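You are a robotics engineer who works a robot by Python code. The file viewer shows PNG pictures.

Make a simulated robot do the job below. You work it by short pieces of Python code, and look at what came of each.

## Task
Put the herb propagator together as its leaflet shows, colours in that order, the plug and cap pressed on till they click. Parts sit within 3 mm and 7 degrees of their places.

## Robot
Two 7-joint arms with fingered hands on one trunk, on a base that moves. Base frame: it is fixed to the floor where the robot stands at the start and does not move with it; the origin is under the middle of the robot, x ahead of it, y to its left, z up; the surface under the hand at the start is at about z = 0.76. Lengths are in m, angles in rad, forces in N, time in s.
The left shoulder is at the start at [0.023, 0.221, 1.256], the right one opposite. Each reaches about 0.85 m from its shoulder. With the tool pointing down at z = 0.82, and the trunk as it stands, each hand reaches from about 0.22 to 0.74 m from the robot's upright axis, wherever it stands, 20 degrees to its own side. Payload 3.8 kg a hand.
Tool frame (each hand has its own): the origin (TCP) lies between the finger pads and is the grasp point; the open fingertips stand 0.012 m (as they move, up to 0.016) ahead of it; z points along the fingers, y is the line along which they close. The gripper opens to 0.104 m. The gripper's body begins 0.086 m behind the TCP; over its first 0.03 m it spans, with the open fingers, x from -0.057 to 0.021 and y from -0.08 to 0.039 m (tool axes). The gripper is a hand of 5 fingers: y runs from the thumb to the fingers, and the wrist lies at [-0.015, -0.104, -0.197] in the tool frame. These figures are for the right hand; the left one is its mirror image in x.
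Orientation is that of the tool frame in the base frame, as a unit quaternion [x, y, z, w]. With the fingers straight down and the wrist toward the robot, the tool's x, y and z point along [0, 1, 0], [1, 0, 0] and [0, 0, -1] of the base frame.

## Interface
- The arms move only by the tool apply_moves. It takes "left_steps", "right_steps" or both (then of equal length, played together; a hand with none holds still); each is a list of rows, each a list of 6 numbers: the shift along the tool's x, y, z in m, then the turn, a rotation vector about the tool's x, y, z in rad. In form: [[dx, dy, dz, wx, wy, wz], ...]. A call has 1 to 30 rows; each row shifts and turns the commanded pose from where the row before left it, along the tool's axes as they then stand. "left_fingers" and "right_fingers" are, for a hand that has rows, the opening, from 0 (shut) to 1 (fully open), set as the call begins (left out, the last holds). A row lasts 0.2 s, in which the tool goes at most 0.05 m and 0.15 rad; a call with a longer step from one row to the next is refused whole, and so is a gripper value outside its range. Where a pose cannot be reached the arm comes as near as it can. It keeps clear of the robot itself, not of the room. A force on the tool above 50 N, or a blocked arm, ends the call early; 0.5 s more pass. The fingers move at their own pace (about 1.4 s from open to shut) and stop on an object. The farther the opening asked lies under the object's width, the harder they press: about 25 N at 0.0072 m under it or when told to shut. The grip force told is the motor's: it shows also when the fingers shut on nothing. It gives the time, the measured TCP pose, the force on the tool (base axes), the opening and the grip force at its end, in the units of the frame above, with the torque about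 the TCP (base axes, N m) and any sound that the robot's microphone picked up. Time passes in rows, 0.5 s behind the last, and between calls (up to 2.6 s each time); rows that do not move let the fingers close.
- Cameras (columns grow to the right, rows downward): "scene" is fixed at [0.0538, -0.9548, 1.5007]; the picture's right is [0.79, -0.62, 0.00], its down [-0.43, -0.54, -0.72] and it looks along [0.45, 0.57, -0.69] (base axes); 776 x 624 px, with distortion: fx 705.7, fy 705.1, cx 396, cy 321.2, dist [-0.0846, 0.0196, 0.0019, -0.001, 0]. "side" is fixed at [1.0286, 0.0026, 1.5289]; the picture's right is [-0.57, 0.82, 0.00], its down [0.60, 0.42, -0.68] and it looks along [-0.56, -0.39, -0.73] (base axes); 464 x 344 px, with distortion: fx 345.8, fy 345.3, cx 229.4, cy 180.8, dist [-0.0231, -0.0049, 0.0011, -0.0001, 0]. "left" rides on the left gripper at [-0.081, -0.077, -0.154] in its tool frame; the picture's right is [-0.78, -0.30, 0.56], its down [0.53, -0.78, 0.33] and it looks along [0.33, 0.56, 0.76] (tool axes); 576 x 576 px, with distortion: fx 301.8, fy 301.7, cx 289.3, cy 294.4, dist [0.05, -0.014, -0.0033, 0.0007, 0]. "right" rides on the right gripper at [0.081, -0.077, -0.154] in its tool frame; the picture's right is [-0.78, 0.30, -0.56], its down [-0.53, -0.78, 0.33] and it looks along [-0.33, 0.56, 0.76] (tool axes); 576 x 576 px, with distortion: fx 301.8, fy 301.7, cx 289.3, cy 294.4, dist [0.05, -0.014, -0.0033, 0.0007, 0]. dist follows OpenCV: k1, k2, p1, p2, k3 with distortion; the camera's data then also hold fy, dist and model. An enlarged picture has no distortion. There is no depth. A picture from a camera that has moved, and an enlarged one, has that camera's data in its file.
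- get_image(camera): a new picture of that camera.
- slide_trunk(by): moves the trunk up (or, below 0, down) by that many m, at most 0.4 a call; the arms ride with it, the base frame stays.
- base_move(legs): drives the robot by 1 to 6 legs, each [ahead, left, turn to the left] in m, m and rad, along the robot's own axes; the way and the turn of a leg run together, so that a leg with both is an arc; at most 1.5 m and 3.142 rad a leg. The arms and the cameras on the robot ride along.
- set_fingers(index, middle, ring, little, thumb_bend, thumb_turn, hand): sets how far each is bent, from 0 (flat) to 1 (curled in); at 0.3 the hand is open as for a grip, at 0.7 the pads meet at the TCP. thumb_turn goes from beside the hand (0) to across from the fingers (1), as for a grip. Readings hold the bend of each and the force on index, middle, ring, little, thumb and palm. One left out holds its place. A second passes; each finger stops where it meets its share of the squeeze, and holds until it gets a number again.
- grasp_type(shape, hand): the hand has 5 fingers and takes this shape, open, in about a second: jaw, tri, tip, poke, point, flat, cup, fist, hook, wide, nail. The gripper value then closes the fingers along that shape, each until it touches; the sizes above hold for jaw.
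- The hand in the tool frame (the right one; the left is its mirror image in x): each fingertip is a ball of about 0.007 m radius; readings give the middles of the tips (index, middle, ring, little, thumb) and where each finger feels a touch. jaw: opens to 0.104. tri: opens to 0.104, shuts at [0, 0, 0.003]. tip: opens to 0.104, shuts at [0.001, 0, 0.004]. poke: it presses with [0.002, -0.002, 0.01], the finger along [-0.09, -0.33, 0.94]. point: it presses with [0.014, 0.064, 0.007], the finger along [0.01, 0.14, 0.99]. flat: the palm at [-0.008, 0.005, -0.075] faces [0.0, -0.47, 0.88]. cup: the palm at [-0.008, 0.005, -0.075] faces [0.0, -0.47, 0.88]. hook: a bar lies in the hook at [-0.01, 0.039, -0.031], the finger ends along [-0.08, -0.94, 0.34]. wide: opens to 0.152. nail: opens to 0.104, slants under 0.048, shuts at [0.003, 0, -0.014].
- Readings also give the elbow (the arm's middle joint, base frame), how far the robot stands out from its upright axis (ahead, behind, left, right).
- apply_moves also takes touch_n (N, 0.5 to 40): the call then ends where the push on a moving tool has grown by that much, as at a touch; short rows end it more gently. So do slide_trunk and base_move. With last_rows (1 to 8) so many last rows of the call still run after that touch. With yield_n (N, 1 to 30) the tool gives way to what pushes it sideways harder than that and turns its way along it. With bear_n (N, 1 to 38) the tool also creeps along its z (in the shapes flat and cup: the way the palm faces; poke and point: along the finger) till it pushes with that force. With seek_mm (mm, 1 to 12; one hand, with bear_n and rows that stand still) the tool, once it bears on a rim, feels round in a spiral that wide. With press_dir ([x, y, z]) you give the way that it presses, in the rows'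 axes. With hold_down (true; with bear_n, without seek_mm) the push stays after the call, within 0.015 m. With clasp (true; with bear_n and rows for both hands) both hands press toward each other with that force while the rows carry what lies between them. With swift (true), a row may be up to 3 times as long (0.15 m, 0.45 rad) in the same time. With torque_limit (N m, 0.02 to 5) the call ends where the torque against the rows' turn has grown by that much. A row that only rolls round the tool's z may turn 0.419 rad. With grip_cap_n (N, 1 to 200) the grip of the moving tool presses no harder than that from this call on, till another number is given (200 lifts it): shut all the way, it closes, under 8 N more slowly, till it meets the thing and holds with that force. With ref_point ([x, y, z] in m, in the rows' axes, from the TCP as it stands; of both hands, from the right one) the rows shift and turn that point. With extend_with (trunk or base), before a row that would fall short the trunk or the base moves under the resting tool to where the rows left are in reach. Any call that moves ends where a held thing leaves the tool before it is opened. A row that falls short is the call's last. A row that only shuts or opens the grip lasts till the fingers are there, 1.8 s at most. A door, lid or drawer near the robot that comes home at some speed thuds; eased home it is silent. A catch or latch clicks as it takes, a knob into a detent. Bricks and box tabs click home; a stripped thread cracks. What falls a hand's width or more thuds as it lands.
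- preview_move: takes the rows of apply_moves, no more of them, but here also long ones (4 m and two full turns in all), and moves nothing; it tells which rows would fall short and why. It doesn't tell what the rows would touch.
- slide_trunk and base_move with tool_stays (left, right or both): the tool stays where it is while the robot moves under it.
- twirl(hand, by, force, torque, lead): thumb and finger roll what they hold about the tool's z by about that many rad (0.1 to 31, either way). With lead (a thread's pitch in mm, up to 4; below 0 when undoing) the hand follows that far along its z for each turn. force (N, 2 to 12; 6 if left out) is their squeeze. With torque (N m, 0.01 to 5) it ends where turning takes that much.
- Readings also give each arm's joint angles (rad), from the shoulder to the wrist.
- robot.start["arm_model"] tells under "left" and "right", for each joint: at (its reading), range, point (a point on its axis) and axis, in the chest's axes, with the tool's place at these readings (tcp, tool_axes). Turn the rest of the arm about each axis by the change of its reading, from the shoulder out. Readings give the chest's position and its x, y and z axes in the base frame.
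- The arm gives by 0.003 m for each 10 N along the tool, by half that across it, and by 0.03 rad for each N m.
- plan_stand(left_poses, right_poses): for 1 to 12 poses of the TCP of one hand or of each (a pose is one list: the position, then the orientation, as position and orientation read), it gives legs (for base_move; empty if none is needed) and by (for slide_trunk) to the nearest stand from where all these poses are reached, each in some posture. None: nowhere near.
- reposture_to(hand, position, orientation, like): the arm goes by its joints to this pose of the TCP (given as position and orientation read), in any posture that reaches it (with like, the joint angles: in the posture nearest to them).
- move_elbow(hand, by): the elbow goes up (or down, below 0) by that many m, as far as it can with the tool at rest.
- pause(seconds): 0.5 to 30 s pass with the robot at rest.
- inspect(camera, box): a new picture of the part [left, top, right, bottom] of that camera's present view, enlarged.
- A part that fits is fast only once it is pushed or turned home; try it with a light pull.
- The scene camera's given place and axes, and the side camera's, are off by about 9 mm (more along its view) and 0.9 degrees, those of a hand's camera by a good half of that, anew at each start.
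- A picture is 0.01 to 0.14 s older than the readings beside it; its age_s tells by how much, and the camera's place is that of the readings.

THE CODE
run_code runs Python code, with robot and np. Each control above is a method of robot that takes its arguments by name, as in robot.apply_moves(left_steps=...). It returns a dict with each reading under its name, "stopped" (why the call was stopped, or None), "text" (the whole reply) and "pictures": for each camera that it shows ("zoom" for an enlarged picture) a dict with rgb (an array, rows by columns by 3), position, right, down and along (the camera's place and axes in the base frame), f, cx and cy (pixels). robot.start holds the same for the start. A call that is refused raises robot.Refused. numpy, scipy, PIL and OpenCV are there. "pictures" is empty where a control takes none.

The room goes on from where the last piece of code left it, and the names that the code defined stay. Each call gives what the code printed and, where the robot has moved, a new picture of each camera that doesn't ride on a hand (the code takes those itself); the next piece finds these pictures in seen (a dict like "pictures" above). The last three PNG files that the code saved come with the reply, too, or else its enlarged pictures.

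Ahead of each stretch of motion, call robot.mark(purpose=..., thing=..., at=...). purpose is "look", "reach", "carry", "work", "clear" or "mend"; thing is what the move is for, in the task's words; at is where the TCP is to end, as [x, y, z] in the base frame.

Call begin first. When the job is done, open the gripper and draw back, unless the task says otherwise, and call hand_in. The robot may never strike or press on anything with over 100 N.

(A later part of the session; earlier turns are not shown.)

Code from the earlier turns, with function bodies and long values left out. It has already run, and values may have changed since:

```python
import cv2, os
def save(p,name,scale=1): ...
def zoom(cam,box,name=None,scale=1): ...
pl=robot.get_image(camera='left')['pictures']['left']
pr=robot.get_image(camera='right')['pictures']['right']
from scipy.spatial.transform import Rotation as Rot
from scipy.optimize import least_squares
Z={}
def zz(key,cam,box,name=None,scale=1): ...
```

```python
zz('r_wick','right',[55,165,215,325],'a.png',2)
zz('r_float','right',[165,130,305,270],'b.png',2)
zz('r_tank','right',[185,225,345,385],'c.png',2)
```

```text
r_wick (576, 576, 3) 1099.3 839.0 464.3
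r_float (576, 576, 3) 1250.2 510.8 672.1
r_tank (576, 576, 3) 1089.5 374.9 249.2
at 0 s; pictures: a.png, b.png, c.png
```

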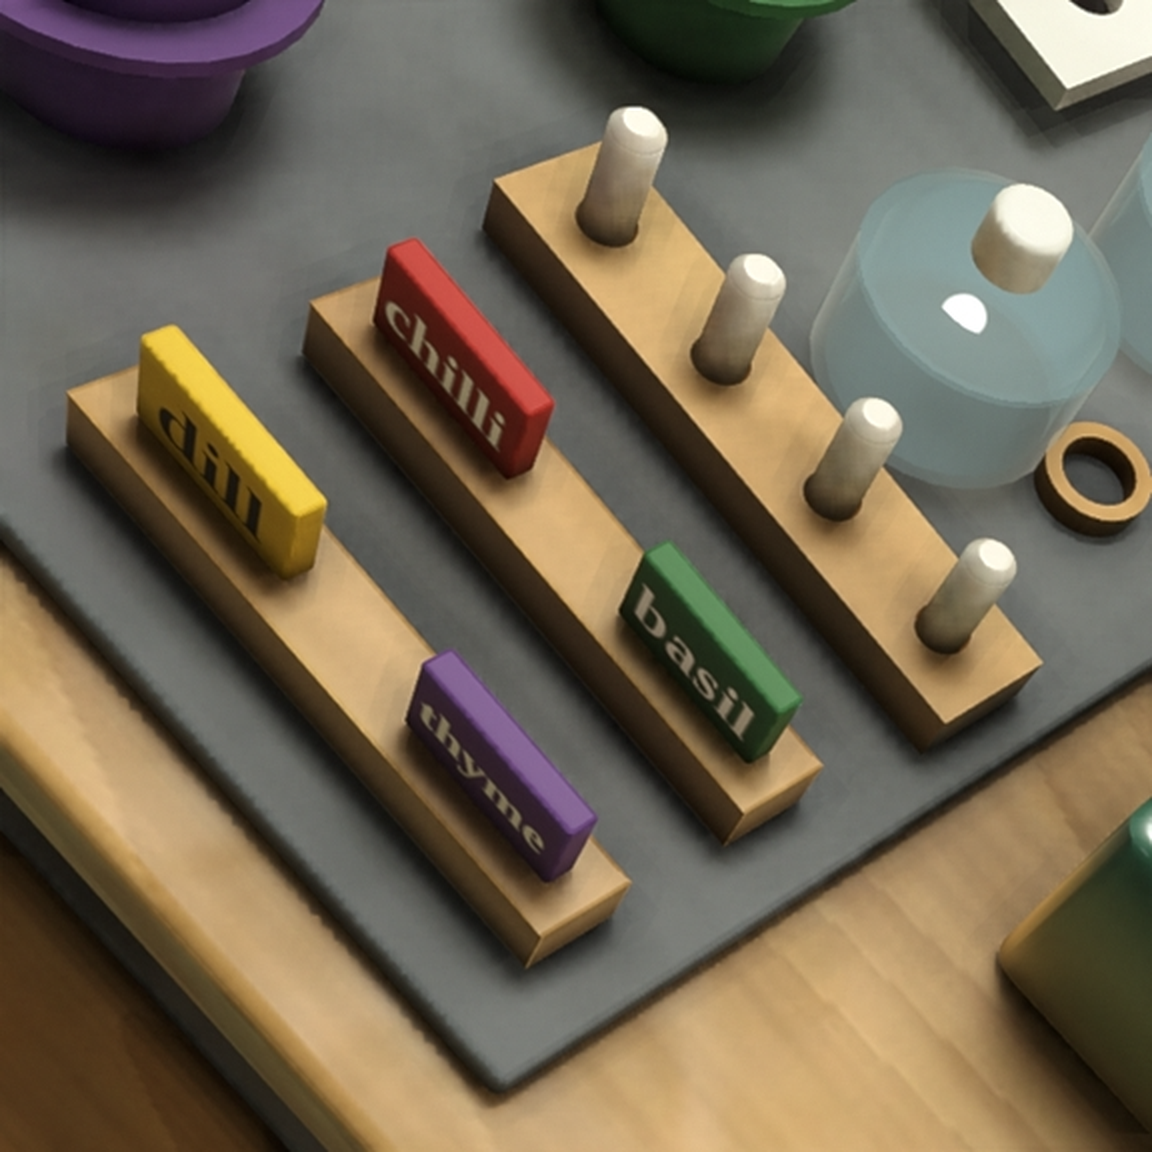

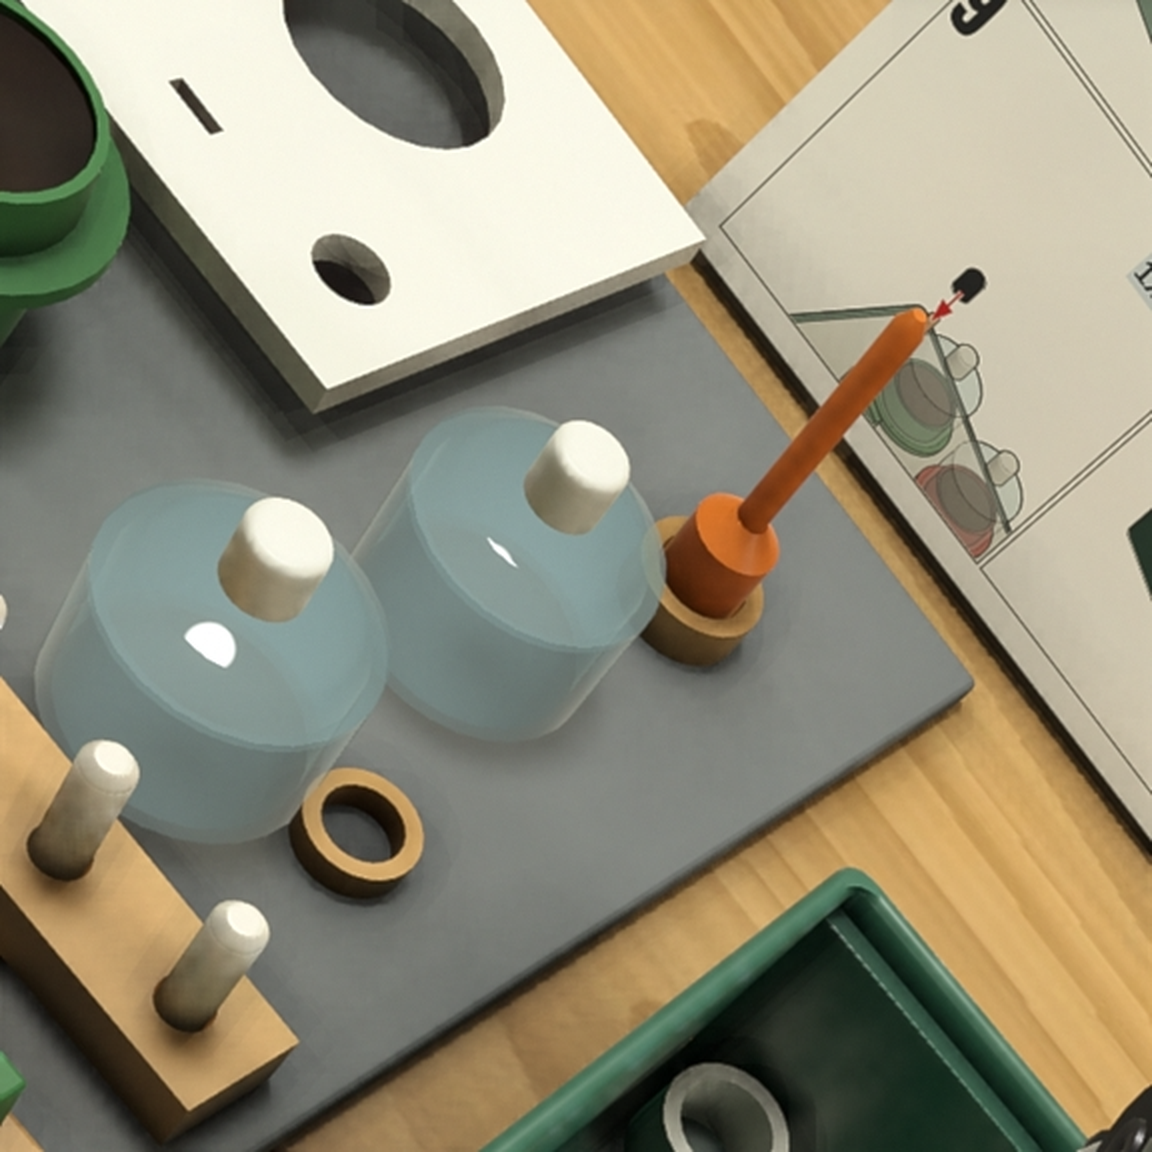

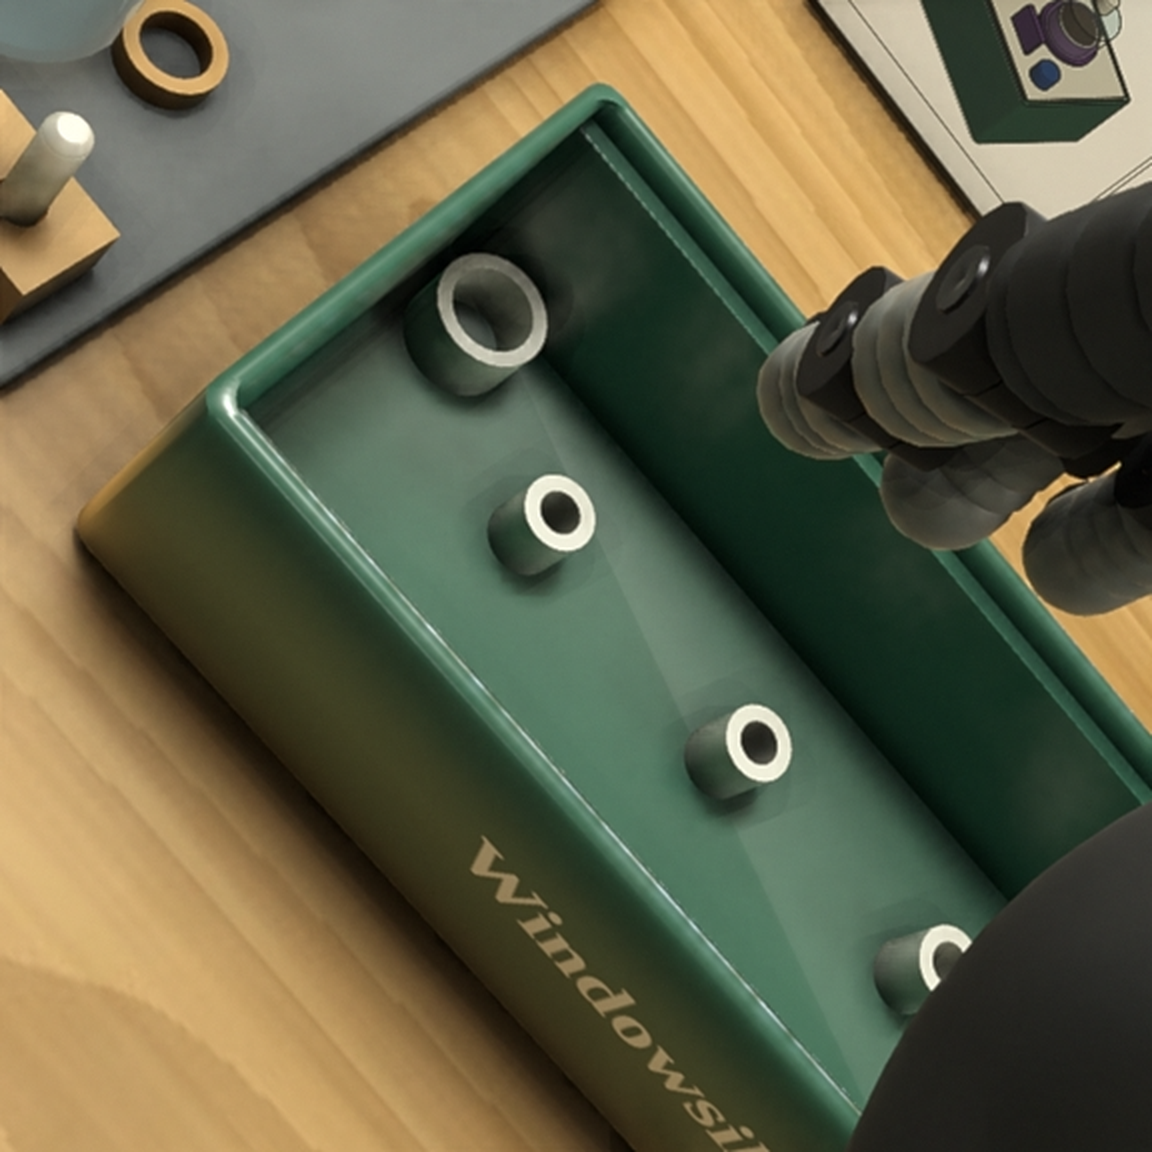

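```python
zz('d_tank','side',[120,95,240,195],'a.png',2.5)
zz('d_wick','side',[165,155,295,250],'b.png',2.5)
zz('d_far','side',[215,225,385,344],'c.png',2.5)
```

```text
d_tank (348, 464, 3) 1196.3 403.5 298.8
d_wick (348, 464, 3) 1232.7 229.6 96.3
d_far (348, 464, 3) 935.1 39.0 -108.9
at 0 s; pictures: a.png, b.png, c.png
```

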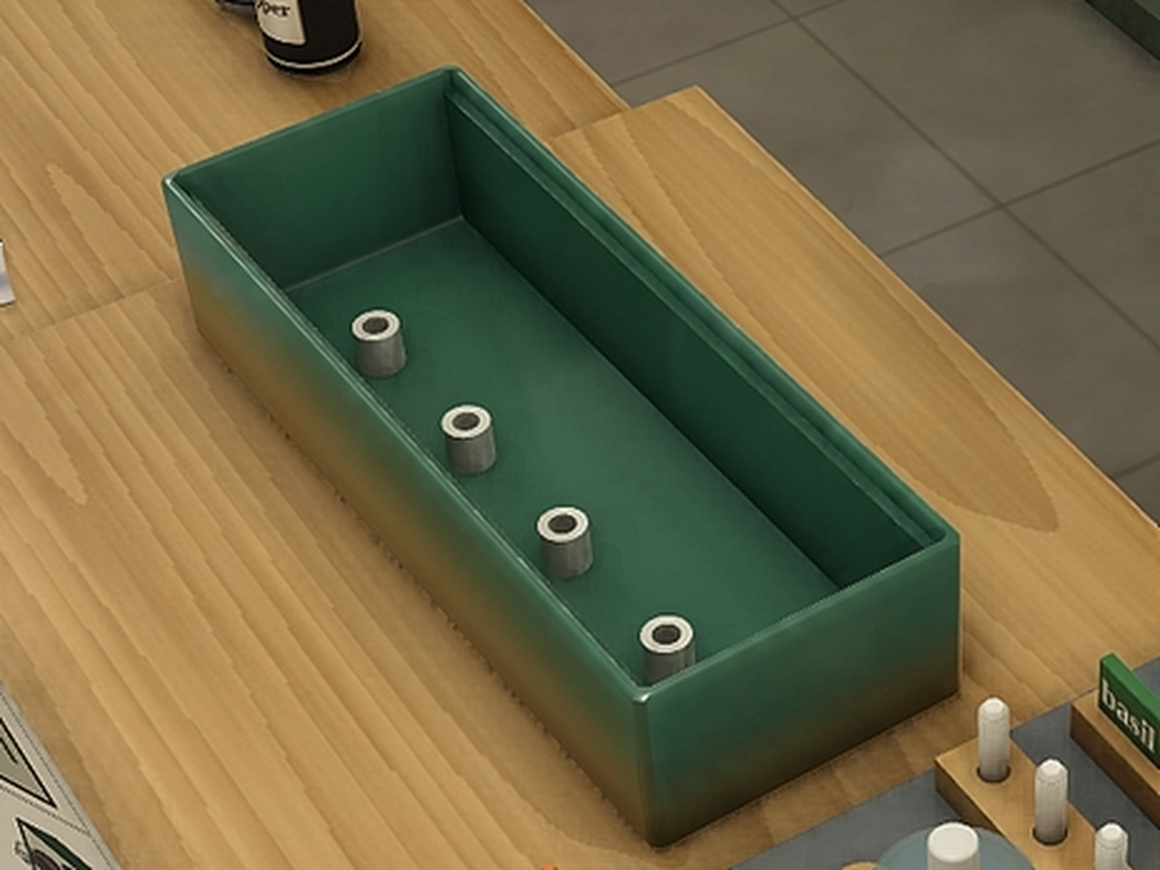

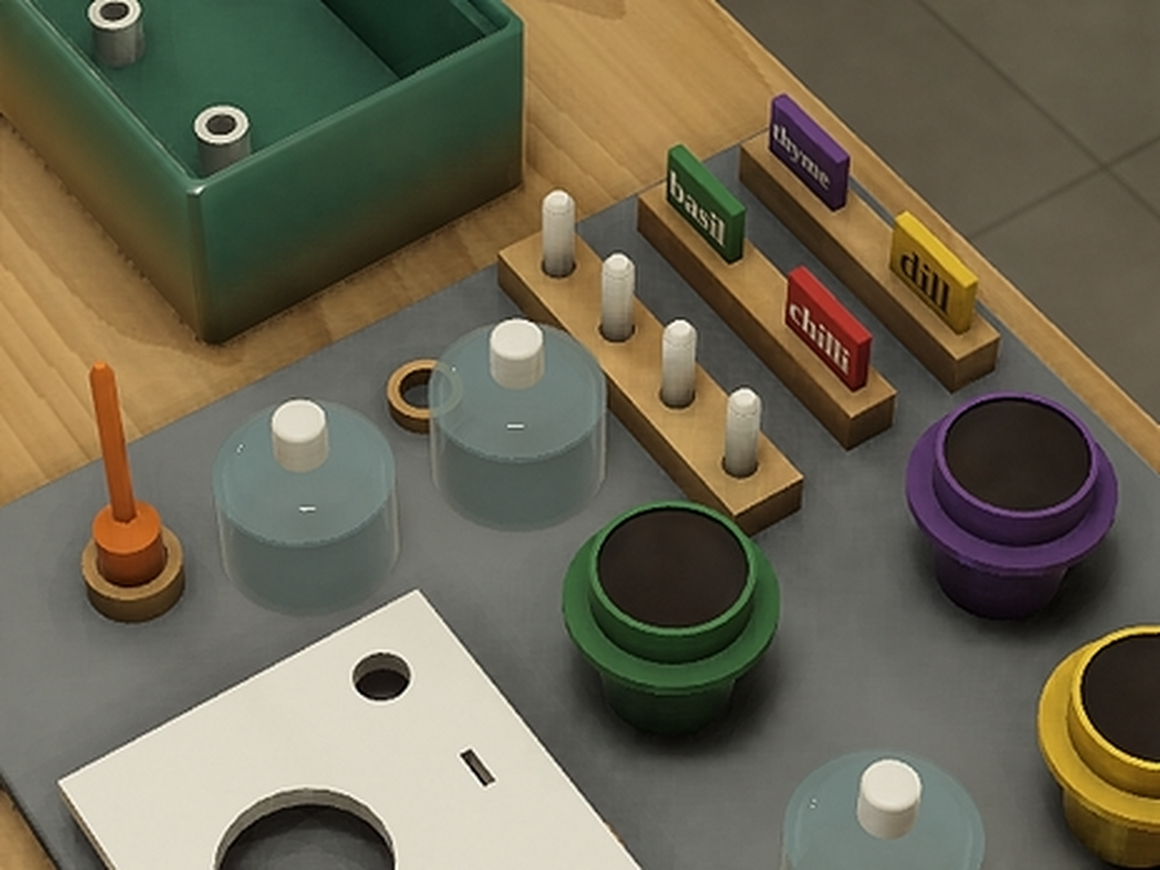

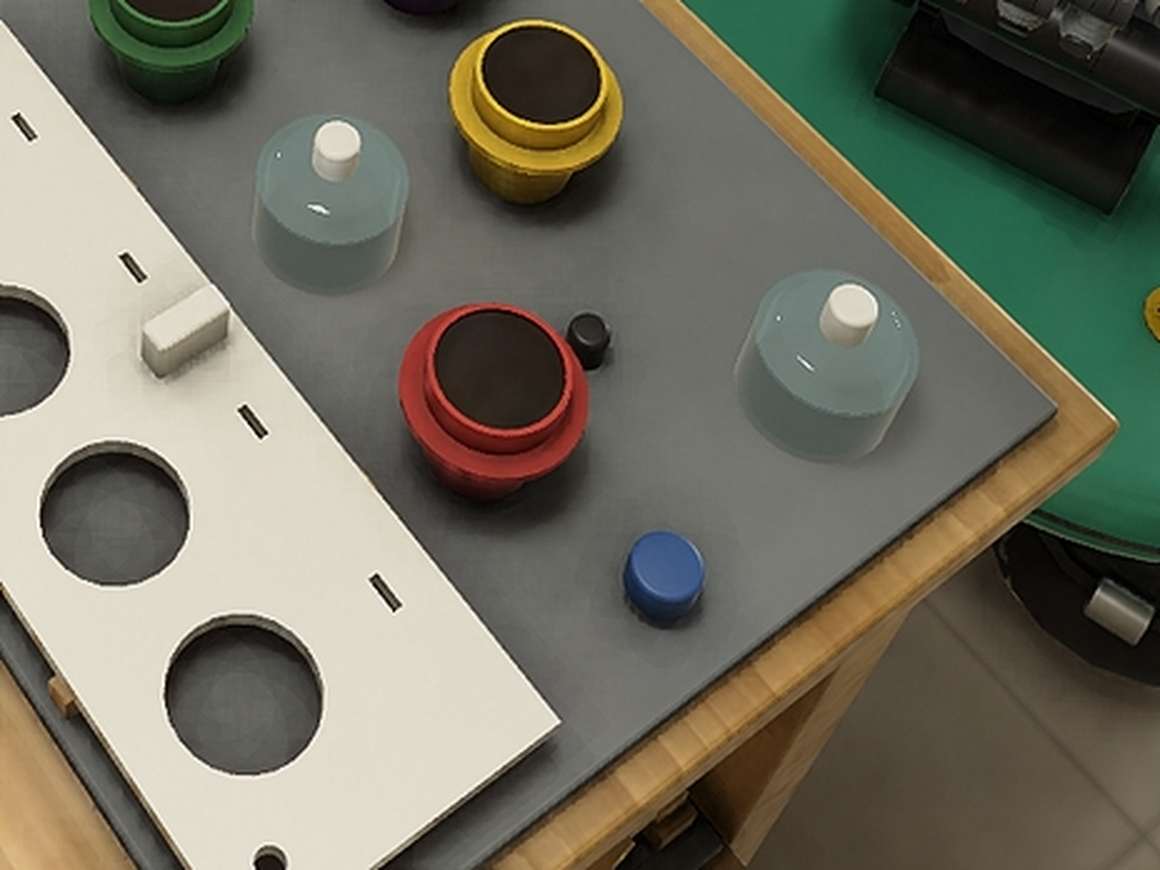

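```python
zz('l_far','left',[315,160,475,320],'a.png',2)
zz('l_near','left',[325,240,525,410],'b.png',2)
zz('r_lid','right',[0,0,190,190],'c.png',2)
```

```text
l_far (576, 576, 3) 1098.7 -90.6 482.7
l_near (576, 576, 3) 894.5 -105.3 197.6
r_lid (576, 576, 3) 945.7 875.5 886.1
at 0 s; pictures: a.png, b.png, c.png
```

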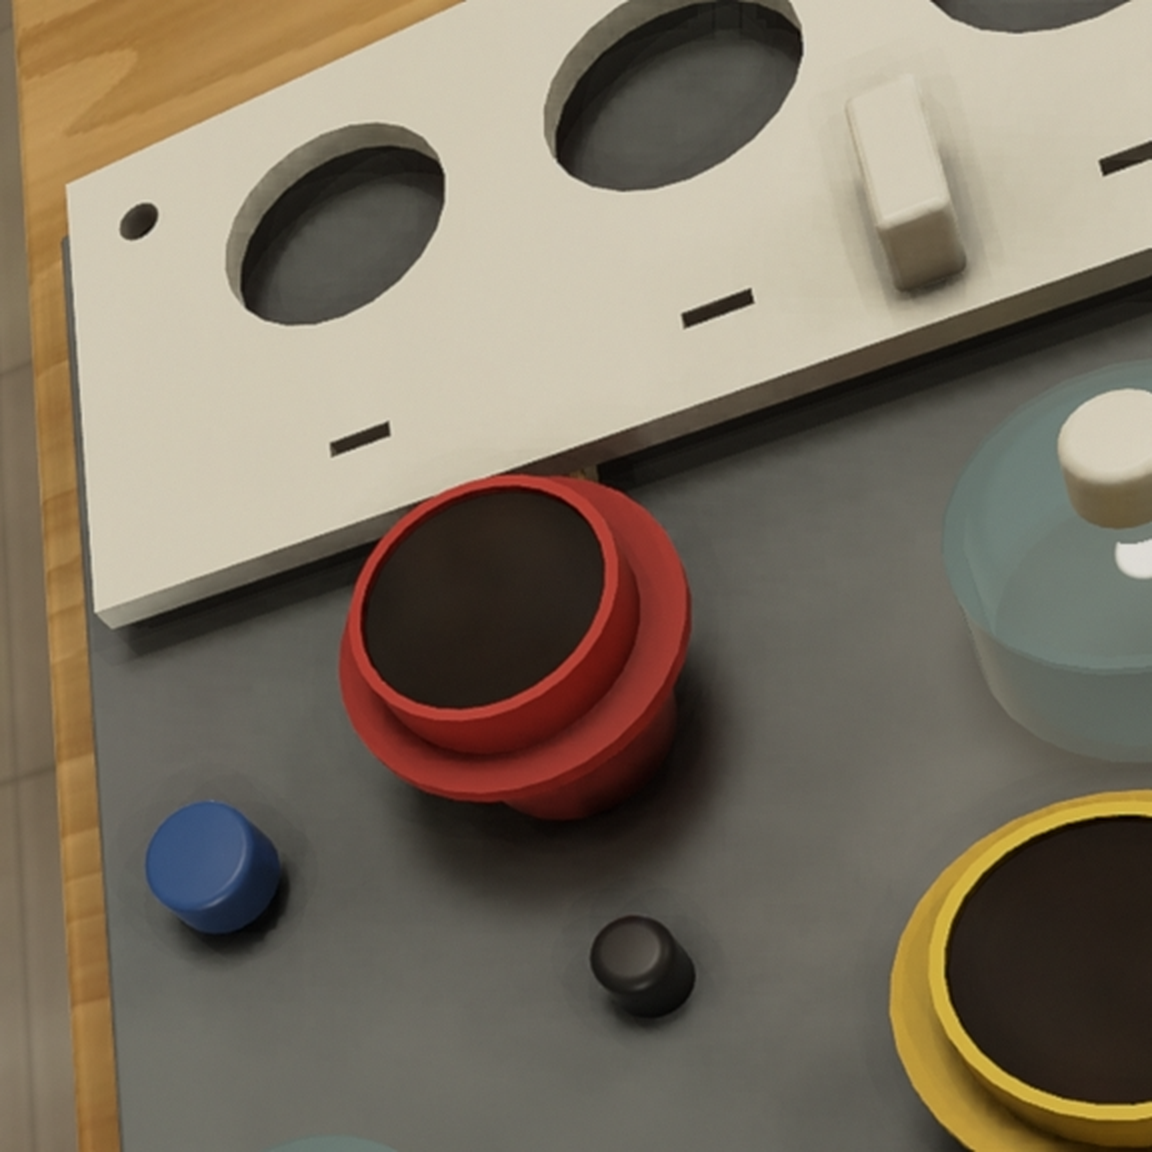

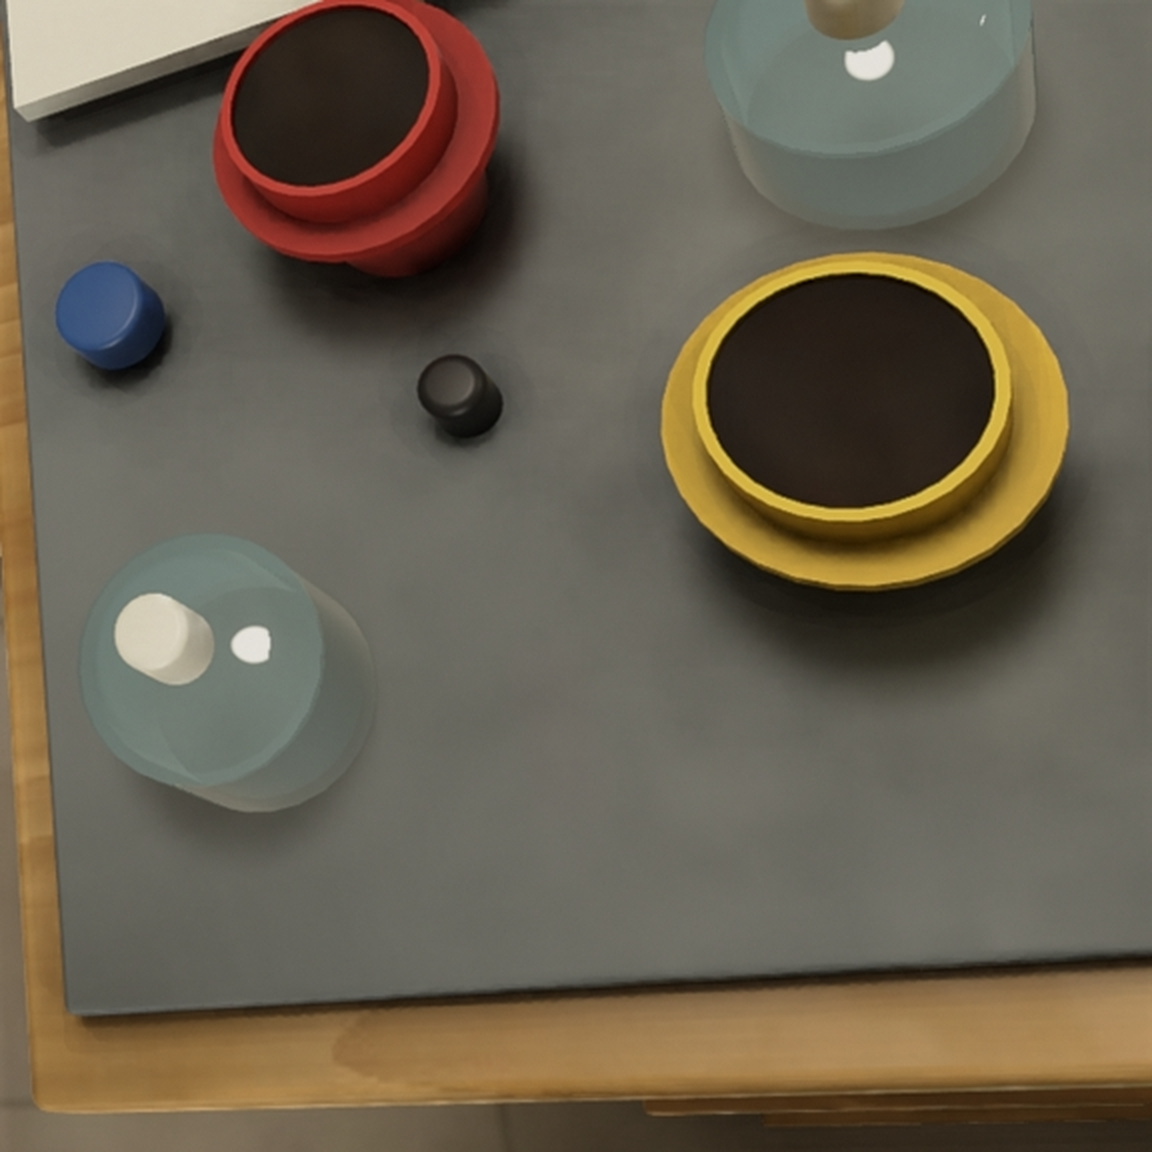

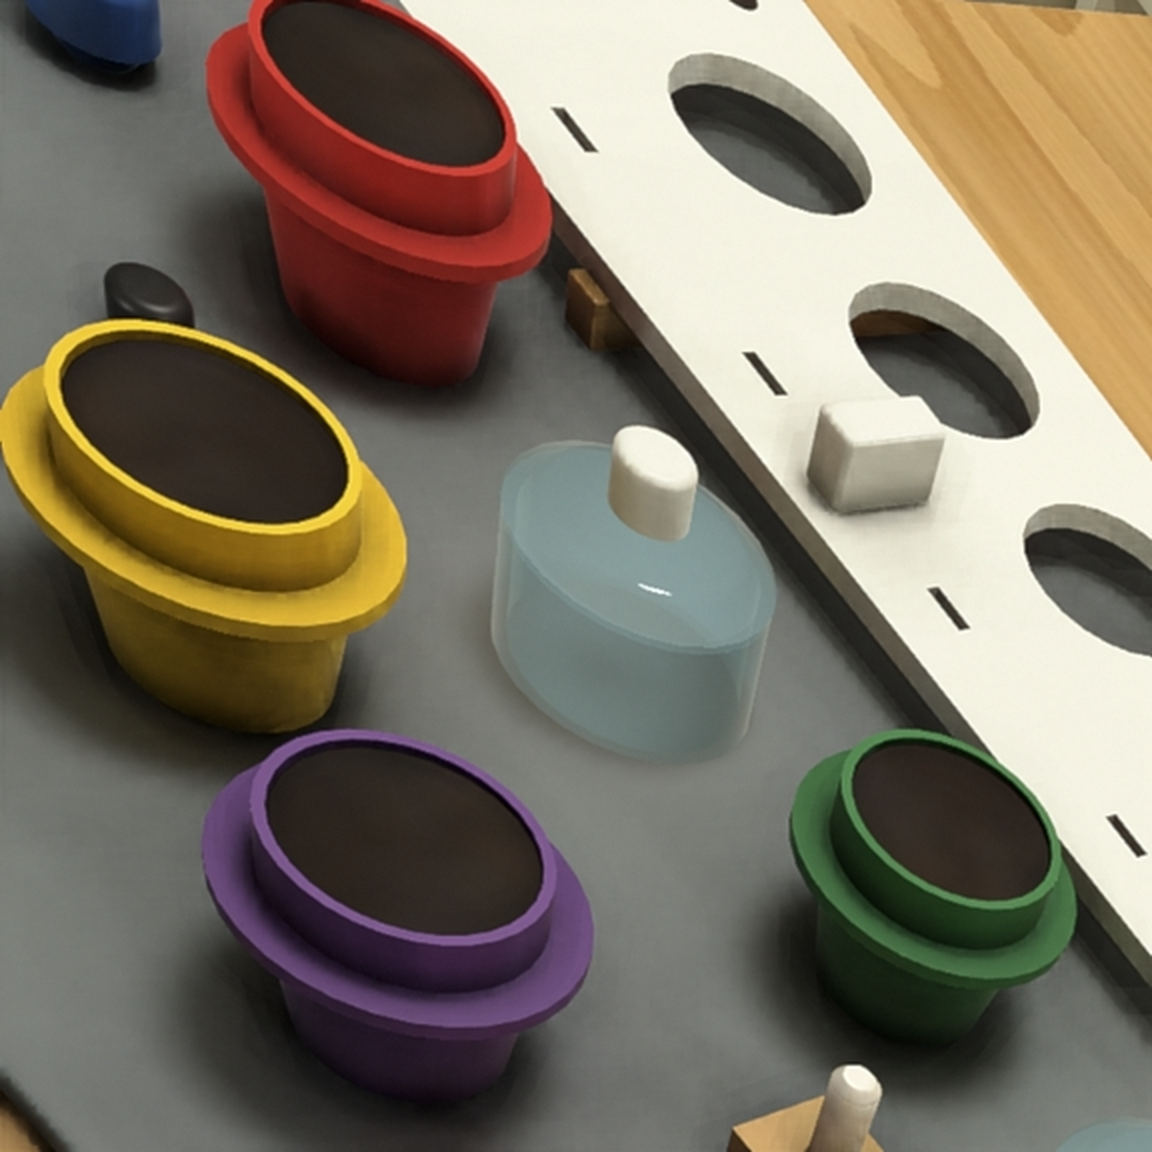

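```python
OBS=[]  # (viewkey, name, u, v, sigma_px)
def add(key,scale,pts,sig=1.0):
    for n,(u,v) in pts.items():
        s=sig*(2.5 if n.startswith(('pot','hole')) else 1)*(1.5 if n.startswith(('D','plug_','cap')) else 1)
        OBS.append((key,n,u/scale-0.5,v/scale-0.5,s))
add('s_tank1',1.5,dict(S1=(743.5,669.5),SF=(768.5,424.5),W4=(141,52),ring=(470,92)))
add('s_tank2',1.5,dict(S2=(532,266),S3=(747,663)))
add('s_tank3',1.5,dict(S4=(455,189.5)))
add('r_tank',2,dict(S1=(560,513),S2=(759,743),SF=(493,310),W4=(72,128),ring=(174,45)),.7)
add('d_tank',2.5,dict(S4=(376,325),S3=(466,421),S2=(562,524),S1=(666,634),W4=(994,705),W3=(1052,766),W2=(1112,830)),.6)
add('d_wick',2.5,dict(S1=(221,124),S2=(114,11),W4=(558,197),W3=(618,260),W2=(679,327),W1=(744,395),Ftip=(99,366),D1=(299,417),D2=(517,338),D3=(890,781),LC1=(417,590),LC2=(59,782),phole=(381,676),slot4=(477,767),potG=(673,566),potP=(1018,453),WHfn=(499,254),WHnf=(802,479),WHff=(737,519),H1ff=(849,417),H1nf=(894,393),H2ff=(954,361),H2nf=(999,338)),.6)
add('s_wick',1.5,dict(W2=(697,185),W3=(754,318),W4=(813,457),D2=(1013,136),WHnf=(552,162),WHff=(696,131),H1nf=(314,246),H1nn=(484,720),H1fn=(595,694),H2nf=(68,297),H2ff=(173,275),H2nn=(222,780),H2fn=(333,753)))
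add('r_wick',2,dict(W1=(638,123),W2=(759,270),W3=(877,414),W4=(992,555),D2=(1030,216),WHnf=(495,180),WHnn=(945,724),WHfn=(1042,662),H1nf=(310,302),H1nn=(745,811),H1fn=(822,765),H2nf=(68,392),H2nn=(541,936),H2fn=(630,883),LC1=(1063,88)),.7)
add('s_float',1.5,dict(Ftip=(897,117),D1=(542,310),D2=(117,359),LC1=(381,317),LC2=(1010,185),phole=(476,215),slot4=(365,81),ring=(247,720)))
add('r_float',2,dict(Ftip=(919,315),D1=(587,452),D2=(288,534),LC1=(327,388),LC2=(706,239),phole=(351,269),slot4=(196,106),ring=(361,824),W3=(112,759),W4=(243,921)),.7)
add('s_far',1.5,dict(LC3=(470,170),LC4=(1001,81),rhole=(939,137),slot1=(643,310),slot3=(866,707),hole1=(904,266),hole2=(1020,453),potR=(362,294),D3=(454,565),potG=(628,877)))
add('l_far',2,dict(LC4=(66,185),LC3=(96,611),rhole=(139,221),slot1=(360,439),slot2=(717,308),hole1=(336,224),potR=(485,597),plug_=(198,853),cap=(630,951)),.7)
add('d_far',2.5,dict(LC3=(560,720),rhole=(269,859),hole1=(244,694),hole2=(115,513),slot1=(385,592),slot2=(253,420),slot3=(132,267),slot4=(23,126),potR=(501,368),potY=(541,74),D3=(337,141),D4=(852,305),plug_=(666,566),cap=(590,329)),.6)
add('r_lid',2,dict(slot1=(574,130),slot2=(766,373),slot3=(949,608),slot4=(1126,835),hole1=(770,134),hole2=(944,360),D3=(657,455),potY=(204,426),potP=(403,837),potG=(950,819),W1=(855,1076)),.7)
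add('l_near',2,dict(D4=(152,634),potY=(851,390),potR=(331,95),plug_=(99,304),cap=(450,383)),.7)
CAMS=['scene','side','left','right']
DELTA={c:np.zeros(6) for c in CAMS}
def ortho(M):
    U,_,Vt=np.linalg.svd(M); return U@Vt
def campose(z,delta=None,vd=None):
    d=DELTA[z['cam']] if delta is None else delta[z['cam']]
    if vd is None: vd=z.get('vd')
    if vd is not None: d=d+vd
    if '_R' not in z: z['_R']=ortho(np.array([z['right'],z['down'],z['along']]).T)
    R=z['_R']
    return np.array(z['position'])+R@d[:3], R@Rot.from_rotvec(d[3:]).as_matrix()
def proj(z,P,delta=None,pose=None):
    c,R=campose(z,delta) if pose is None else pose
    q=(np.atleast_2d(P)-c)@R
    x=q[:,0]/q[:,2]; y=q[:,1]/q[:,2]
    if z.get('dist') is not None:
        k1,k2,p1,p2,k3=z['dist']; r2=x*x+y*y; f=1+k1*r2+k2*r2*r2
        x,y=x*f+2*p1*x*y+p2*(r2+2*x*x), y*f+p1*(r2+2*y*y)+2*p2*x*y
    o=np.c_[z['f']*x+z['cx'],z.get('fy',z['f'])*y+z['cy']]
    return o[0] if np.ndim(P)==1 else o
def ray(z,u,v):
    c,R=campose(z)
    if z.get('dist') is not None:
        K=np.array([[z['f'],0,z['cx']],[0,z['fy'],z['cy']],[0,0,1]])
        x,y=cv2.undistortPoints(np.array([[[u,v]]],float),K,np.array(z['dist']))[0,0]
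    else: x,y=(u-z['cx'])/z['f'],(v-z['cy'])/z['f']
    d=R@np.array([x,y,1]); return c,d/np.linalg.norm(d)
def tri(rays):
    A=np.zeros((3,3));b=np.zeros(3)
    for c,d in rays:
        M=np.eye(3)-np.outer(d,d);A+=M;b+=M@c
    return np.linalg.solve(A,b)
def onz(z,u,v,h,scale=1):
    c,d=ray(z,u/scale-.5,v/scale-.5); return c+d*(h-c[2])/d[2]
LEVEL=[['S1','S2','S3','S4'],['W1','W2','W3','W4'],['LC1','LC2','LC3','LC4','phole','rhole','slot1','slot2','slot3','slot4'],['D1','D2','D3','D4'],['WHfn','WHnf','WHff'],['H1ff','H1nf','H1nn','H1fn','H2nf','H2ff','H2nn','H2fn']]
PT={}
def bundle(verbose=True):
    global DELTA
    names=sorted({o[1] for o in OBS if len({(Z[p[0]]['cam'],Z[p[0]].get('shot',0)) for p in OBS if p[1]==o[1]})>1})
    obs=[o for o in OBS if o[1] in names]
    shots=sorted({(Z[o[0]]['cam'],Z[o[0]].get('shot',0)) for o in obs if Z[o[0]]['cam'] in('left','right')})
    P0=np.array([tri([ray(Z[o[0]],o[2],o[3]) for o in obs if o[1]==n]) for n in names])
    idx={n:i for i,n in enumerate(names)}
    byv={}
    for o in obs: byv.setdefault(o[0],[]).append(o)
    byv={k:(np.array([idx[o[1]] for o in v]),np.array([[o[2],o[3]] for o in v]),np.array([o[4] for o in v])) for k,v in byv.items()}
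    sg={'scene':[.004,.004,.007,.009,.009,.009],'side':[.004,.004,.007,.009,.009,.009],'left':[.0025,.0025,.004,.005,.005,.005],'right':[.0025,.0025,.004,.005,.005,.005]}
    vs=np.array([.0003]*3+[.001]*3)
    ns=len(shots)
    def unpack(x):
        return {c:x[6*i:6*i+6] for i,c in enumerate(CAMS)},{s:x[24+6*i:30+6*i] for i,s in enumerate(shots)},x[24+6*ns:].reshape(-1,3)
    def res(x):
        dl,vd,P=unpack(x); r=[]
        for k,(ii,uv,s) in byv.items():
            z=Z[k]; pose=campose(z,dl,vd.get((z['cam'],z.get('shot',0)),np.zeros(6)))
            r.append(((proj(z,P[ii],pose=pose)-uv)/s[:,None]).ravel())
        for c in CAMS: r.append(dl[c]/np.array(sg[c]))
        for s in shots: r.append(vd[s]/vs)
        for g in LEVEL:
            zs=np.array([P[idx[n],2] for n in g if n in idx]); r.append((zs-zs.mean())/.0002)
        return np.concatenate(r)
    x0=np.r_[np.concatenate([DELTA[c] for c in CAMS]),np.zeros(6*ns),P0.ravel()]
    s=least_squares(res,x0,loss='soft_l1',f_scale=2,x_scale=1e-3)
    dl,vd,P=unpack(s.x); DELTA={c:dl[c].copy() for c in CAMS}
    for z in Z.values():
        k=(z['cam'],z.get('shot',0))
        if k in vd: z['vd']=vd[k].copy()
    cov=np.linalg.inv(s.jac.T@s.jac); sd=np.sqrt(np.diag(cov))[24+6*ns:].reshape(-1,3)
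    for n,p in zip(names,P): PT[n]=p.copy()
    print('rms',np.sqrt(np.mean(s.fun**2)))
    for c in CAMS: print(c,DELTA[c])
    if verbose:
        for n,p,e in zip(names,P,sd): print(n,p,(e*1000).round(1))
    for o in obs:
        e=proj(Z[o[0]],PT[o[1]])-o[2:4]
        if np.linalg.norm(e)>3*o[4]: print('  big',o[0],o[1],e.round(1))
    return vd
bundle()
```

```text
rms 0.45216416590343766
scene [-0.0017  0.0001 -0.002   0.0008  0.004  -0.0007]
side [-0.0013  0.0031  0.0058  0.0005  0.0005 -0.0096]
left [-0.0006  0.001  -0.0018 -0.0018  0.0027  0.0035]
right [ 0.0013 -0.0006  0.001  -0.0001  0.0041 -0.0065]
D1 [ 0.5994 -0.3921  0.826 ] [2.5 1.9 2.9]
D2 [ 0.537  -0.3589  0.826 ] [2.3 1.8 2.9]
D3 [ 0.607  -0.1865  0.8261] [2.5 2.  2.9]
D4 [ 0.563  -0.0135  0.826 ] [2.5 2.5 2.9]
Ftip [ 0.6418 -0.4266  0.8675] [2.6 2.  2.7]
H1fn [ 0.4327 -0.3851  0.7836] [2.1 1.8 3.1]
H1nf [ 0.4567 -0.271   0.7835] [2.2 1.9 3.1]
H1nn [ 0.416  -0.3789  0.7836] [2.1 1.8 3.1]
H2ff [ 0.434  -0.2624  0.7835] [2.1 1.9 3.1]
H2fn [ 0.393  -0.3703  0.7836] [2.1 1.8 3.1]
H2nf [ 0.4172 -0.2562  0.7834] [2.1 1.9 3.1]
H2nn [ 0.3765 -0.3641  0.7835] [2.1 1.8 3.1]
LC1 [ 0.607  -0.3451  0.7884] [2.5 1.9 3. ]
LC2 [ 0.7177 -0.387   0.7885] [2.9 2.  3. ]
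LC3 [ 0.7251 -0.0324  0.7885] [3.  2.6 3. ]
LC4 [ 0.836  -0.0741  0.7885] [3.5 2.6 3. ]
S1 [ 0.4847 -0.5211  0.7806] [2.3 2.1 3.1]
S2 [ 0.4627 -0.5879  0.7806] [2.3 2.3 3.1]
S3 [ 0.4406 -0.6546  0.7807] [2.3 2.5 3.1]
S4 [ 0.4185 -0.7215  0.7807] [2.4 2.7 3.1]
SF [ 0.5204 -0.4864  0.7805] [2.3 2.  3.1]
W1 [ 0.508  -0.2956  0.8147] [2.2 1.8 2.9]
W2 [ 0.4964 -0.3269  0.8147] [2.2 1.8 2.9]
W3 [ 0.4847 -0.3579  0.8147] [2.2 1.8 2.9]
W4 [ 0.4731 -0.3889  0.8146] [2.2 1.8 2.9]
WHff [ 0.5262 -0.2853  0.7818] [2.3 1.9 3. ]
WHfn [ 0.48   -0.4083  0.782 ] [2.2 1.9 3.1]
WHnf [ 0.5018 -0.2771  0.782 ] [2.2 1.9 3. ]
cap [ 0.5964 -0.0858  0.7825] [2.6 2.3 3.2]
hole1 [ 0.7737 -0.1164  0.7882] [3.2 2.4 3.1]
hole2 [ 0.7493 -0.1818  0.788 ] [3.1 2.3 3.1]
phole [ 0.6377 -0.3348  0.7885] [2.6 1.9 3. ]
plug_ [ 0.6608 -0.0271  0.7865] [2.8 2.5 3.1]
potG [ 0.5785 -0.2746  0.8222] [2.5 2.  3. ]
potP [ 0.4859 -0.2153  0.8227] [2.3 2.  3. ]
potR [ 0.6492 -0.0994  0.8224] [2.7 2.3 3. ]
potY [ 0.5383 -0.1417  0.8231] [2.4 2.1 2.9]
rhole [ 0.8109 -0.0836  0.7886] [3.3 2.5 3. ]
ring [ 0.5347 -0.3967  0.7742] [2.3 1.9 3.1]
slot1 [ 0.7212 -0.0965  0.7885] [2.9 2.3 3. ]
slot2 [ 0.6965 -0.1623  0.7886] [2.8 2.2 3. ]
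slot3 [ 0.6716 -0.2283  0.7885] [2.7 2.  3. ]
slot4 [ 0.6466 -0.2942  0.7885] [2.6 1.9 3. ]
at 0 s; pictures: none, as the robot has not moved
```

```python
from scipy.ndimage import map_coordinates, gaussian_filter
def circ(c,r,n=72,a0=0,a1=2*np.pi,R=None):
    a=np.linspace(a0,a1,n,endpoint=False); p=np.c_[r*np.cos(a),r*np.sin(a),0*a]
    if R is not None: p=p@R.T
    return np.array(c)+p
def edges(z,uv,nrm,w,smooth=1.0):
    if '_g' not in z: z['_g']=np.stack([gaussian_filter(z['rgb'][...,k].astype(float),smooth) for k in range(3)],-1)
    t=np.arange(-w,w+.01,.25); pts=uv[:,None,:]+t[None,:,None]*nrm[:,None,:]
    prof=np.stack([map_coordinates(z['_g'][...,k],[pts[...,1],pts[...,0]],order=3,mode='nearest',prefilter=False) for k in range(3)],-1)
    g=np.linalg.norm(np.gradient(prof,axis=1),axis=2)*4
    i=g.argmax(1); H,W=z['rgb'].shape[:2]
    ok=(i>1)&(i<len(t)-2)&(uv[:,0]>3)&(uv[:,1]>3)&(uv[:,0]<W-4)&(uv[:,1]<H-4)
    return uv+t[i][:,None]*nrm,g.max(1),ok
def fit_circle(keys,c0,r0,fixz=False,fixr=False,ws=(5,3,2),gmin=4,mask=None):
    x=np.r_[c0,r0].astype(float); free=[0,1]+([] if fixz else [2])+([] if fixr else [3])
    for w in ws:
        D=[]
        for k in keys:
            z=Z[k]; uv=proj(z,circ(x[:3],x[3])); tg=np.roll(uv,-1,0)-np.roll(uv,1,0); n=np.c_[tg[:,1],-tg[:,0]]; n/=np.linalg.norm(n,axis=1)[:,None]
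            e,g,ok=edges(z,uv,n,w); ok&=g>gmin
            D.append((z,e,n,ok))
        def res(p):
            y=x.copy(); y[free]=p
            return np.concatenate([(((proj(z,circ(y[:3],y[3]))-e)*n).sum(1))[ok] for z,e,n,ok in D])
        s=least_squares(res,x[free],loss='cauchy',f_scale=.4,x_scale=1e-3); x[free]=s.x
    return x[:3],x[3],np.median(np.abs(s.fun)),len(s.fun)
def width(key,scale,px,P):
    z=Z[key]; c,R=campose(z); q=(P-c)@R; return px/scale/z['f']*q[2]
for n,ks in dict(S1=['s_tank1','r_tank'],S2=['s_tank2','r_tank'],S3=['s_tank2','d_tank'],S4=['s_tank3','d_tank']).items():
    print(n,fit_circle(ks,PT[n],.009),fit_circle(ks,PT[n],.0052))
print('SF',fit_circle(['s_tank1','r_tank'],PT['SF'],.0135),fit_circle(['s_tank1','r_tank'],PT['SF'],.0102))
print('phole',fit_circle(['s_float','r_float','d_wick'],PT['phole'],.008))
print('rhole',fit_circle(['s_far','l_far'],PT['rhole'],.005))
print('hole1',fit_circle(['s_far','l_far','d_far','r_lid'],PT['hole1'],.0245))
print('hole2',fit_circle(['s_far','l_far','d_far','r_lid'],PT['hole2'],.0245))
print('potR',fit_circle(['s_far','l_far','d_far','r_lid'],PT['potR'],.0235),fit_circle(['s_far','l_far','d_far','r_lid'],PT['potR'],.0215))
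print('wick',width('s_wick',1.5,62,PT['W3']),'knob',width('s_wick',1.5,97,PT['D2']),'dome',width('s_float',1.5,327,PT['D1']-[0,0,.017]),'rod',width('s_float',1.5,42,PT['Ftip']-[0,0,.02]),'body',width('s_float',1.5,121,PT['Ftip']-[0,0,.075]))
print('flange',width('s_far',1.5,317,PT['potR']-[0,0,.016]),'potbot',width('s_far',1.5,190,PT['potR']-[0,0,.052]),'plug',width('s_far',1.5,112,PT['plug_']),'cap',width('s_far',1.5,72,PT['cap']))
def T(*a): return tri([ray(Z[k],u/s-.5,v/s-.5) for k,s,u,v in a])
print('ledge far corner',T(('s_tank1',1.5,838,119),('r_tank',2,583,128)))
print('rim far corner',T(('s_tank1',1.5,872,68),('r_tank',2,604,94),('d_tank',2.5,644,693)))
print('rim near corner',T(('s_tank1',1.5,102,265),('r_tank',2,221,392),('d_tank',2.5,952,536)))
print('rim near right',T(('s_tank3',1.5,185,615),('d_tank',2.5,453,70)))
print('rim far right',T(('s_tank3',1.5,1055,295),('d_tank',2.5,170,181)))
print('lid bottom',T(('s_float',1.5,379,350),('r_float',2,316,413)))
print('holder bottom',T(('s_wick',1.5,229,853),('r_wick',2,528,967)))
print('mat corner',T(('l_near',2,70,1012),('d_far',2.5,1055,408)), 'table corner',T(('l_near',2,37,1100),('d_far',2.5,1117,425)))
```

```text
S1 (array([ 0.4847, -0.5211,  0.7807]), np.float64(0.009050499406445206), np.float64(0.012722761660830445), 144) (array([ 0.4847, -0.5211,  0.7807]), np.float64(0.005192406510309906), np.float64(0.22778543523418104), 144)
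S2 (array([ 0.4626, -0.5879,  0.7806]), np.float64(0.009041542534717596), np.float64(0.0057937110022503666), 144) (array([ 0.4626, -0.5879,  0.7807]), np.float64(0.005198041798540653), np.float64(0.249146068768151), 144)
S3 (array([ 0.4406, -0.6546,  0.7806]), np.float64(0.009030278234583864), np.float64(0.007406237110056226), 144) (array([ 0.4407, -0.6546,  0.7805]), np.float64(0.005228084418849653), np.float64(0.09394578342769233), 144)
S4 (array([ 0.4186, -0.7215,  0.7805]), np.float64(0.009035050323640046), np.float64(0.026663447804232885), 143) (array([ 0.4186, -0.7215,  0.7806]), np.float64(0.005217274922838674), np.float64(0.037435346211991044), 138)
SF (array([ 0.5205, -0.4864,  0.7806]), np.float64(0.014084434561990542), np.float64(0.020016715110262373), 144) (array([ 0.5205, -0.4864,  0.7806]), np.float64(0.01041029405354673), np.float64(0.0387307996560451), 142)
phole (array([ 0.6377, -0.3348,  0.7884]), np.float64(0.00828474924080487), np.float64(0.23519133918940935), 216)
rhole (array([ 0.8112, -0.0833,  0.7883]), np.float64(0.004811368989962372), np.float64(0.012851312416397184), 144)
hole1 (array([ 0.774 , -0.1164,  0.7883]), np.float64(0.024675570507411454), np.float64(0.23667095193822335), 287)
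hole2 (array([ 0.7492, -0.1822,  0.7883]), np.float64(0.024671417137477062), np.float64(0.013643413526409484), 266)
potR (array([ 0.6499, -0.0988,  0.8223]), np.float64(0.023567685174955895), np.float64(0.21336688218712624), 232) (array([ 0.6498, -0.0989,  0.8224]), np.float64(0.02141610028780434), np.float64(0.2489472383265219), 265)
wick 0.00990616280870098 knob 0.015732316104761966 dome 0.05426512803879494 rod 0.006789156738211101 body 0.020287848031464287
flange 0.06233026456199947 potbot 0.03810918397383723 plug 0.02309268157452727 cap 0.014161418577698438
ledge far corner [ 0.5413 -0.4749  0.8255]
rim far corner [ 0.5475 -0.4741  0.8318]
rim near corner [ 0.431  -0.4356  0.8327]
rim near right [ 0.3245 -0.7581  0.8313]
rim far right [ 0.4425 -0.7962  0.8316]
lid bottom [ 0.6063 -0.3459  0.7816]
holder bottom [ 0.3763 -0.3645  0.7673]
mat corner [0.5199 0.0588 0.7651] table corner [0.5078 0.079  0.756 ]
at 0 s; pictures: none, as the robot has not moved
```

```python
AM=robot.start['arm_model']
def Rd(psi,tilt_x=0,tilt_y=0):
    # tool pointing down, y axis at heading psi (deg); tilts about the tool's x, y (deg)
    p=np.radians(psi); y=np.array([np.cos(p),np.sin(p),0]); z=np.array([0,0,-1.]); R=np.c_[np.cross(y,z),y,z]
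    return R@Rot.from_rotvec(np.radians([tilt_x,0,0])).as_matrix()@Rot.from_rotvec(np.radians([0,tilt_y,0])).as_matrix()
def quat(R): return Rot.from_matrix(R).as_quat()
def pose7(p,R): return [float(a) for a in np.r_[p,quat(R)]]
def fk(hand,q,chest_p,chest_R,full=False):
    m=AM[hand]; R=np.eye(3); t=np.zeros(3); pts=[]; axs=[]
    for i in range(7):
        p=np.array(m['point'][i]); a=np.array(m['axis'][i]); a=a/np.linalg.norm(a)
        pts.append(chest_p+chest_R@(R@p+t)); axs.append(chest_R@R@a)
        Ri=Rot.from_rotvec(a*(q[i]-m['at'][i])).as_matrix()
        t=t+R@(p-Ri@p); R=R@Ri
    P=chest_p+chest_R@(R@np.array(m['tcp'])+t); RR=chest_R@R@np.array(m['tool_axes']).T
    return (P,RR,np.array(pts),np.array(axs)) if full else (P,RR)
st=robot.start
cp=np.array(st['chest position']); cR=np.array(st['chest axes']).T
for h in('left','right'):
    P,R,pts,_=fk(h,st[h+'_joint angles'],cp,cR,True); print(P,st[h+'_position'],quat(R)); print(pts)
TH=np.radians(-20.5); U=np.array([np.cos(TH),np.sin(TH),0]); V=np.array([-np.sin(TH),np.cos(TH),0]); UP=np.array([0,0,1.])
def uv(p): return np.array([p@U,p@V,p[2]])
def xy(u,v,z): return U*u+V*v+UP*z
for n in ['S1','S4','SF','W1','W2','W3','W4','Ftip','D1','D2','D3','D4','potG','potP','potR','potY','plug_','cap','LC1','LC2','LC3','LC4','rhole','phole','slot1','slot4','H1nf','H1fn','H2nf','H2fn']: print(n,uv(PT[n]))
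print('table corners',uv(np.array([0.5078,0.079,0.756])),uv(onz(Z['d_tank'],697,87,0.759,2.5)))
poses=[pose7([0.4186,-0.7215,0.81],Rd(-20)),pose7([0.642,-0.4266,0.85],Rd(-20)),pose7([0.686,-0.196,0.80],Rd(-20)),pose7([0.661,-0.027,0.78],Rd(10)),pose7([0.65,-0.099,0.815],Rd(0)),pose7([0.563,-0.0135,0.82],Rd(10)),pose7([0.356,-0.75,0.85],Rd(-40))]
print(robot.plan_stand(right_poses=poses))
zz('s_base','scene',[0,300,380,624],'a.png',1.3)
zz('d_base','side',[280,160,464,344],'b.png',2)
```

```text
[ 0.5006 -0.0209  1.0024] [0.5022, -0.0209, 1.0011] [ 0.7076  0.7066 -0.0002  0.0003]
[[ 0.0227  0.1528  1.2556]
 [ 0.0227  0.2218  1.2556]
 [ 0.0827  0.2362  1.1934]
 [ 0.2389  0.2471  1.0588]
 [ 0.3049  0.1666  1.0911]
 [ 0.3961 -0.0056  1.1997]
 [ 0.4293 -0.0057  1.1557]]
[ 0.3007 -0.4655  1.0241] [0.3003, -0.4666, 1.0237] [ 0.7075  0.7067  0.0007 -0.0001]
[[ 0.0227 -0.1513  1.2557]
 [ 0.0227 -0.2204  1.2557]
 [ 0.016  -0.2685  1.3285]
 [ 0.0185 -0.4011  1.4869]
 [ 0.0821 -0.4439  1.4094]
 [ 0.1961 -0.4806  1.2213]
 [ 0.2293 -0.4806  1.1774]]
S1 [ 0.6365 -0.3184  0.7806]
S4 [ 0.6447 -0.5292  0.7807]
SF [ 0.6578 -0.2733  0.7805]
W1 [ 0.5793 -0.099   0.8147]
W2 [ 0.5795 -0.1323  0.8147]
W3 [ 0.5794 -0.1655  0.8147]
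W4 [ 0.5793 -0.1986  0.8146]
Ftip [ 0.7506 -0.1749  0.8675]
D1 [ 0.6988 -0.1574  0.826 ]
D2 [ 0.6286 -0.1481  0.826 ]
D3 [0.6338 0.0378 0.8261]
D4 [0.5321 0.1845 0.826 ]
potG [ 0.638  -0.0547  0.8222]
potP [ 0.5305 -0.0315  0.8227]
potR [0.6429 0.1343 0.8224]
potY [0.5538 0.0558 0.8231]
plug_ [0.6284 0.206  0.7865]
cap [0.5886 0.1285 0.7825]
LC1 [ 0.6894 -0.1107  0.7884]
LC2 [ 0.8078 -0.1111  0.7885]
LC3 [0.6906 0.2236 0.7885]
LC4 [0.809  0.2234 0.7885]
rhole [0.7888 0.2057 0.7886]
phole [ 0.7146 -0.0903  0.7885]
slot1 [0.7093 0.1622 0.7885]
slot4 [ 0.7087 -0.0491  0.7885]
H1nf [ 0.5227 -0.094   0.7835]
H1fn [ 0.5401 -0.2092  0.7836]
H2nf [ 0.4805 -0.0938  0.7834]
H2fn [ 0.4978 -0.2093  0.7836]
table corners [0.448  0.2518 0.756 ] [ 0.4455 -0.6254  0.759 ]
{'stopped': None, 'text': 'legs: [[0.0, -0.075, 0.0]]\nby: -0.3', 'legs': [[0.0, -0.075, 0.0]], 'by': -0.3, 'pictures': {}}
s_base (628, 776, 3) 1319.4 778.9 41.4
d_base (348, 464, 3) 642.1 1.4 39.4
at 0 s; pictures: scene, side, a.png, b.png
```

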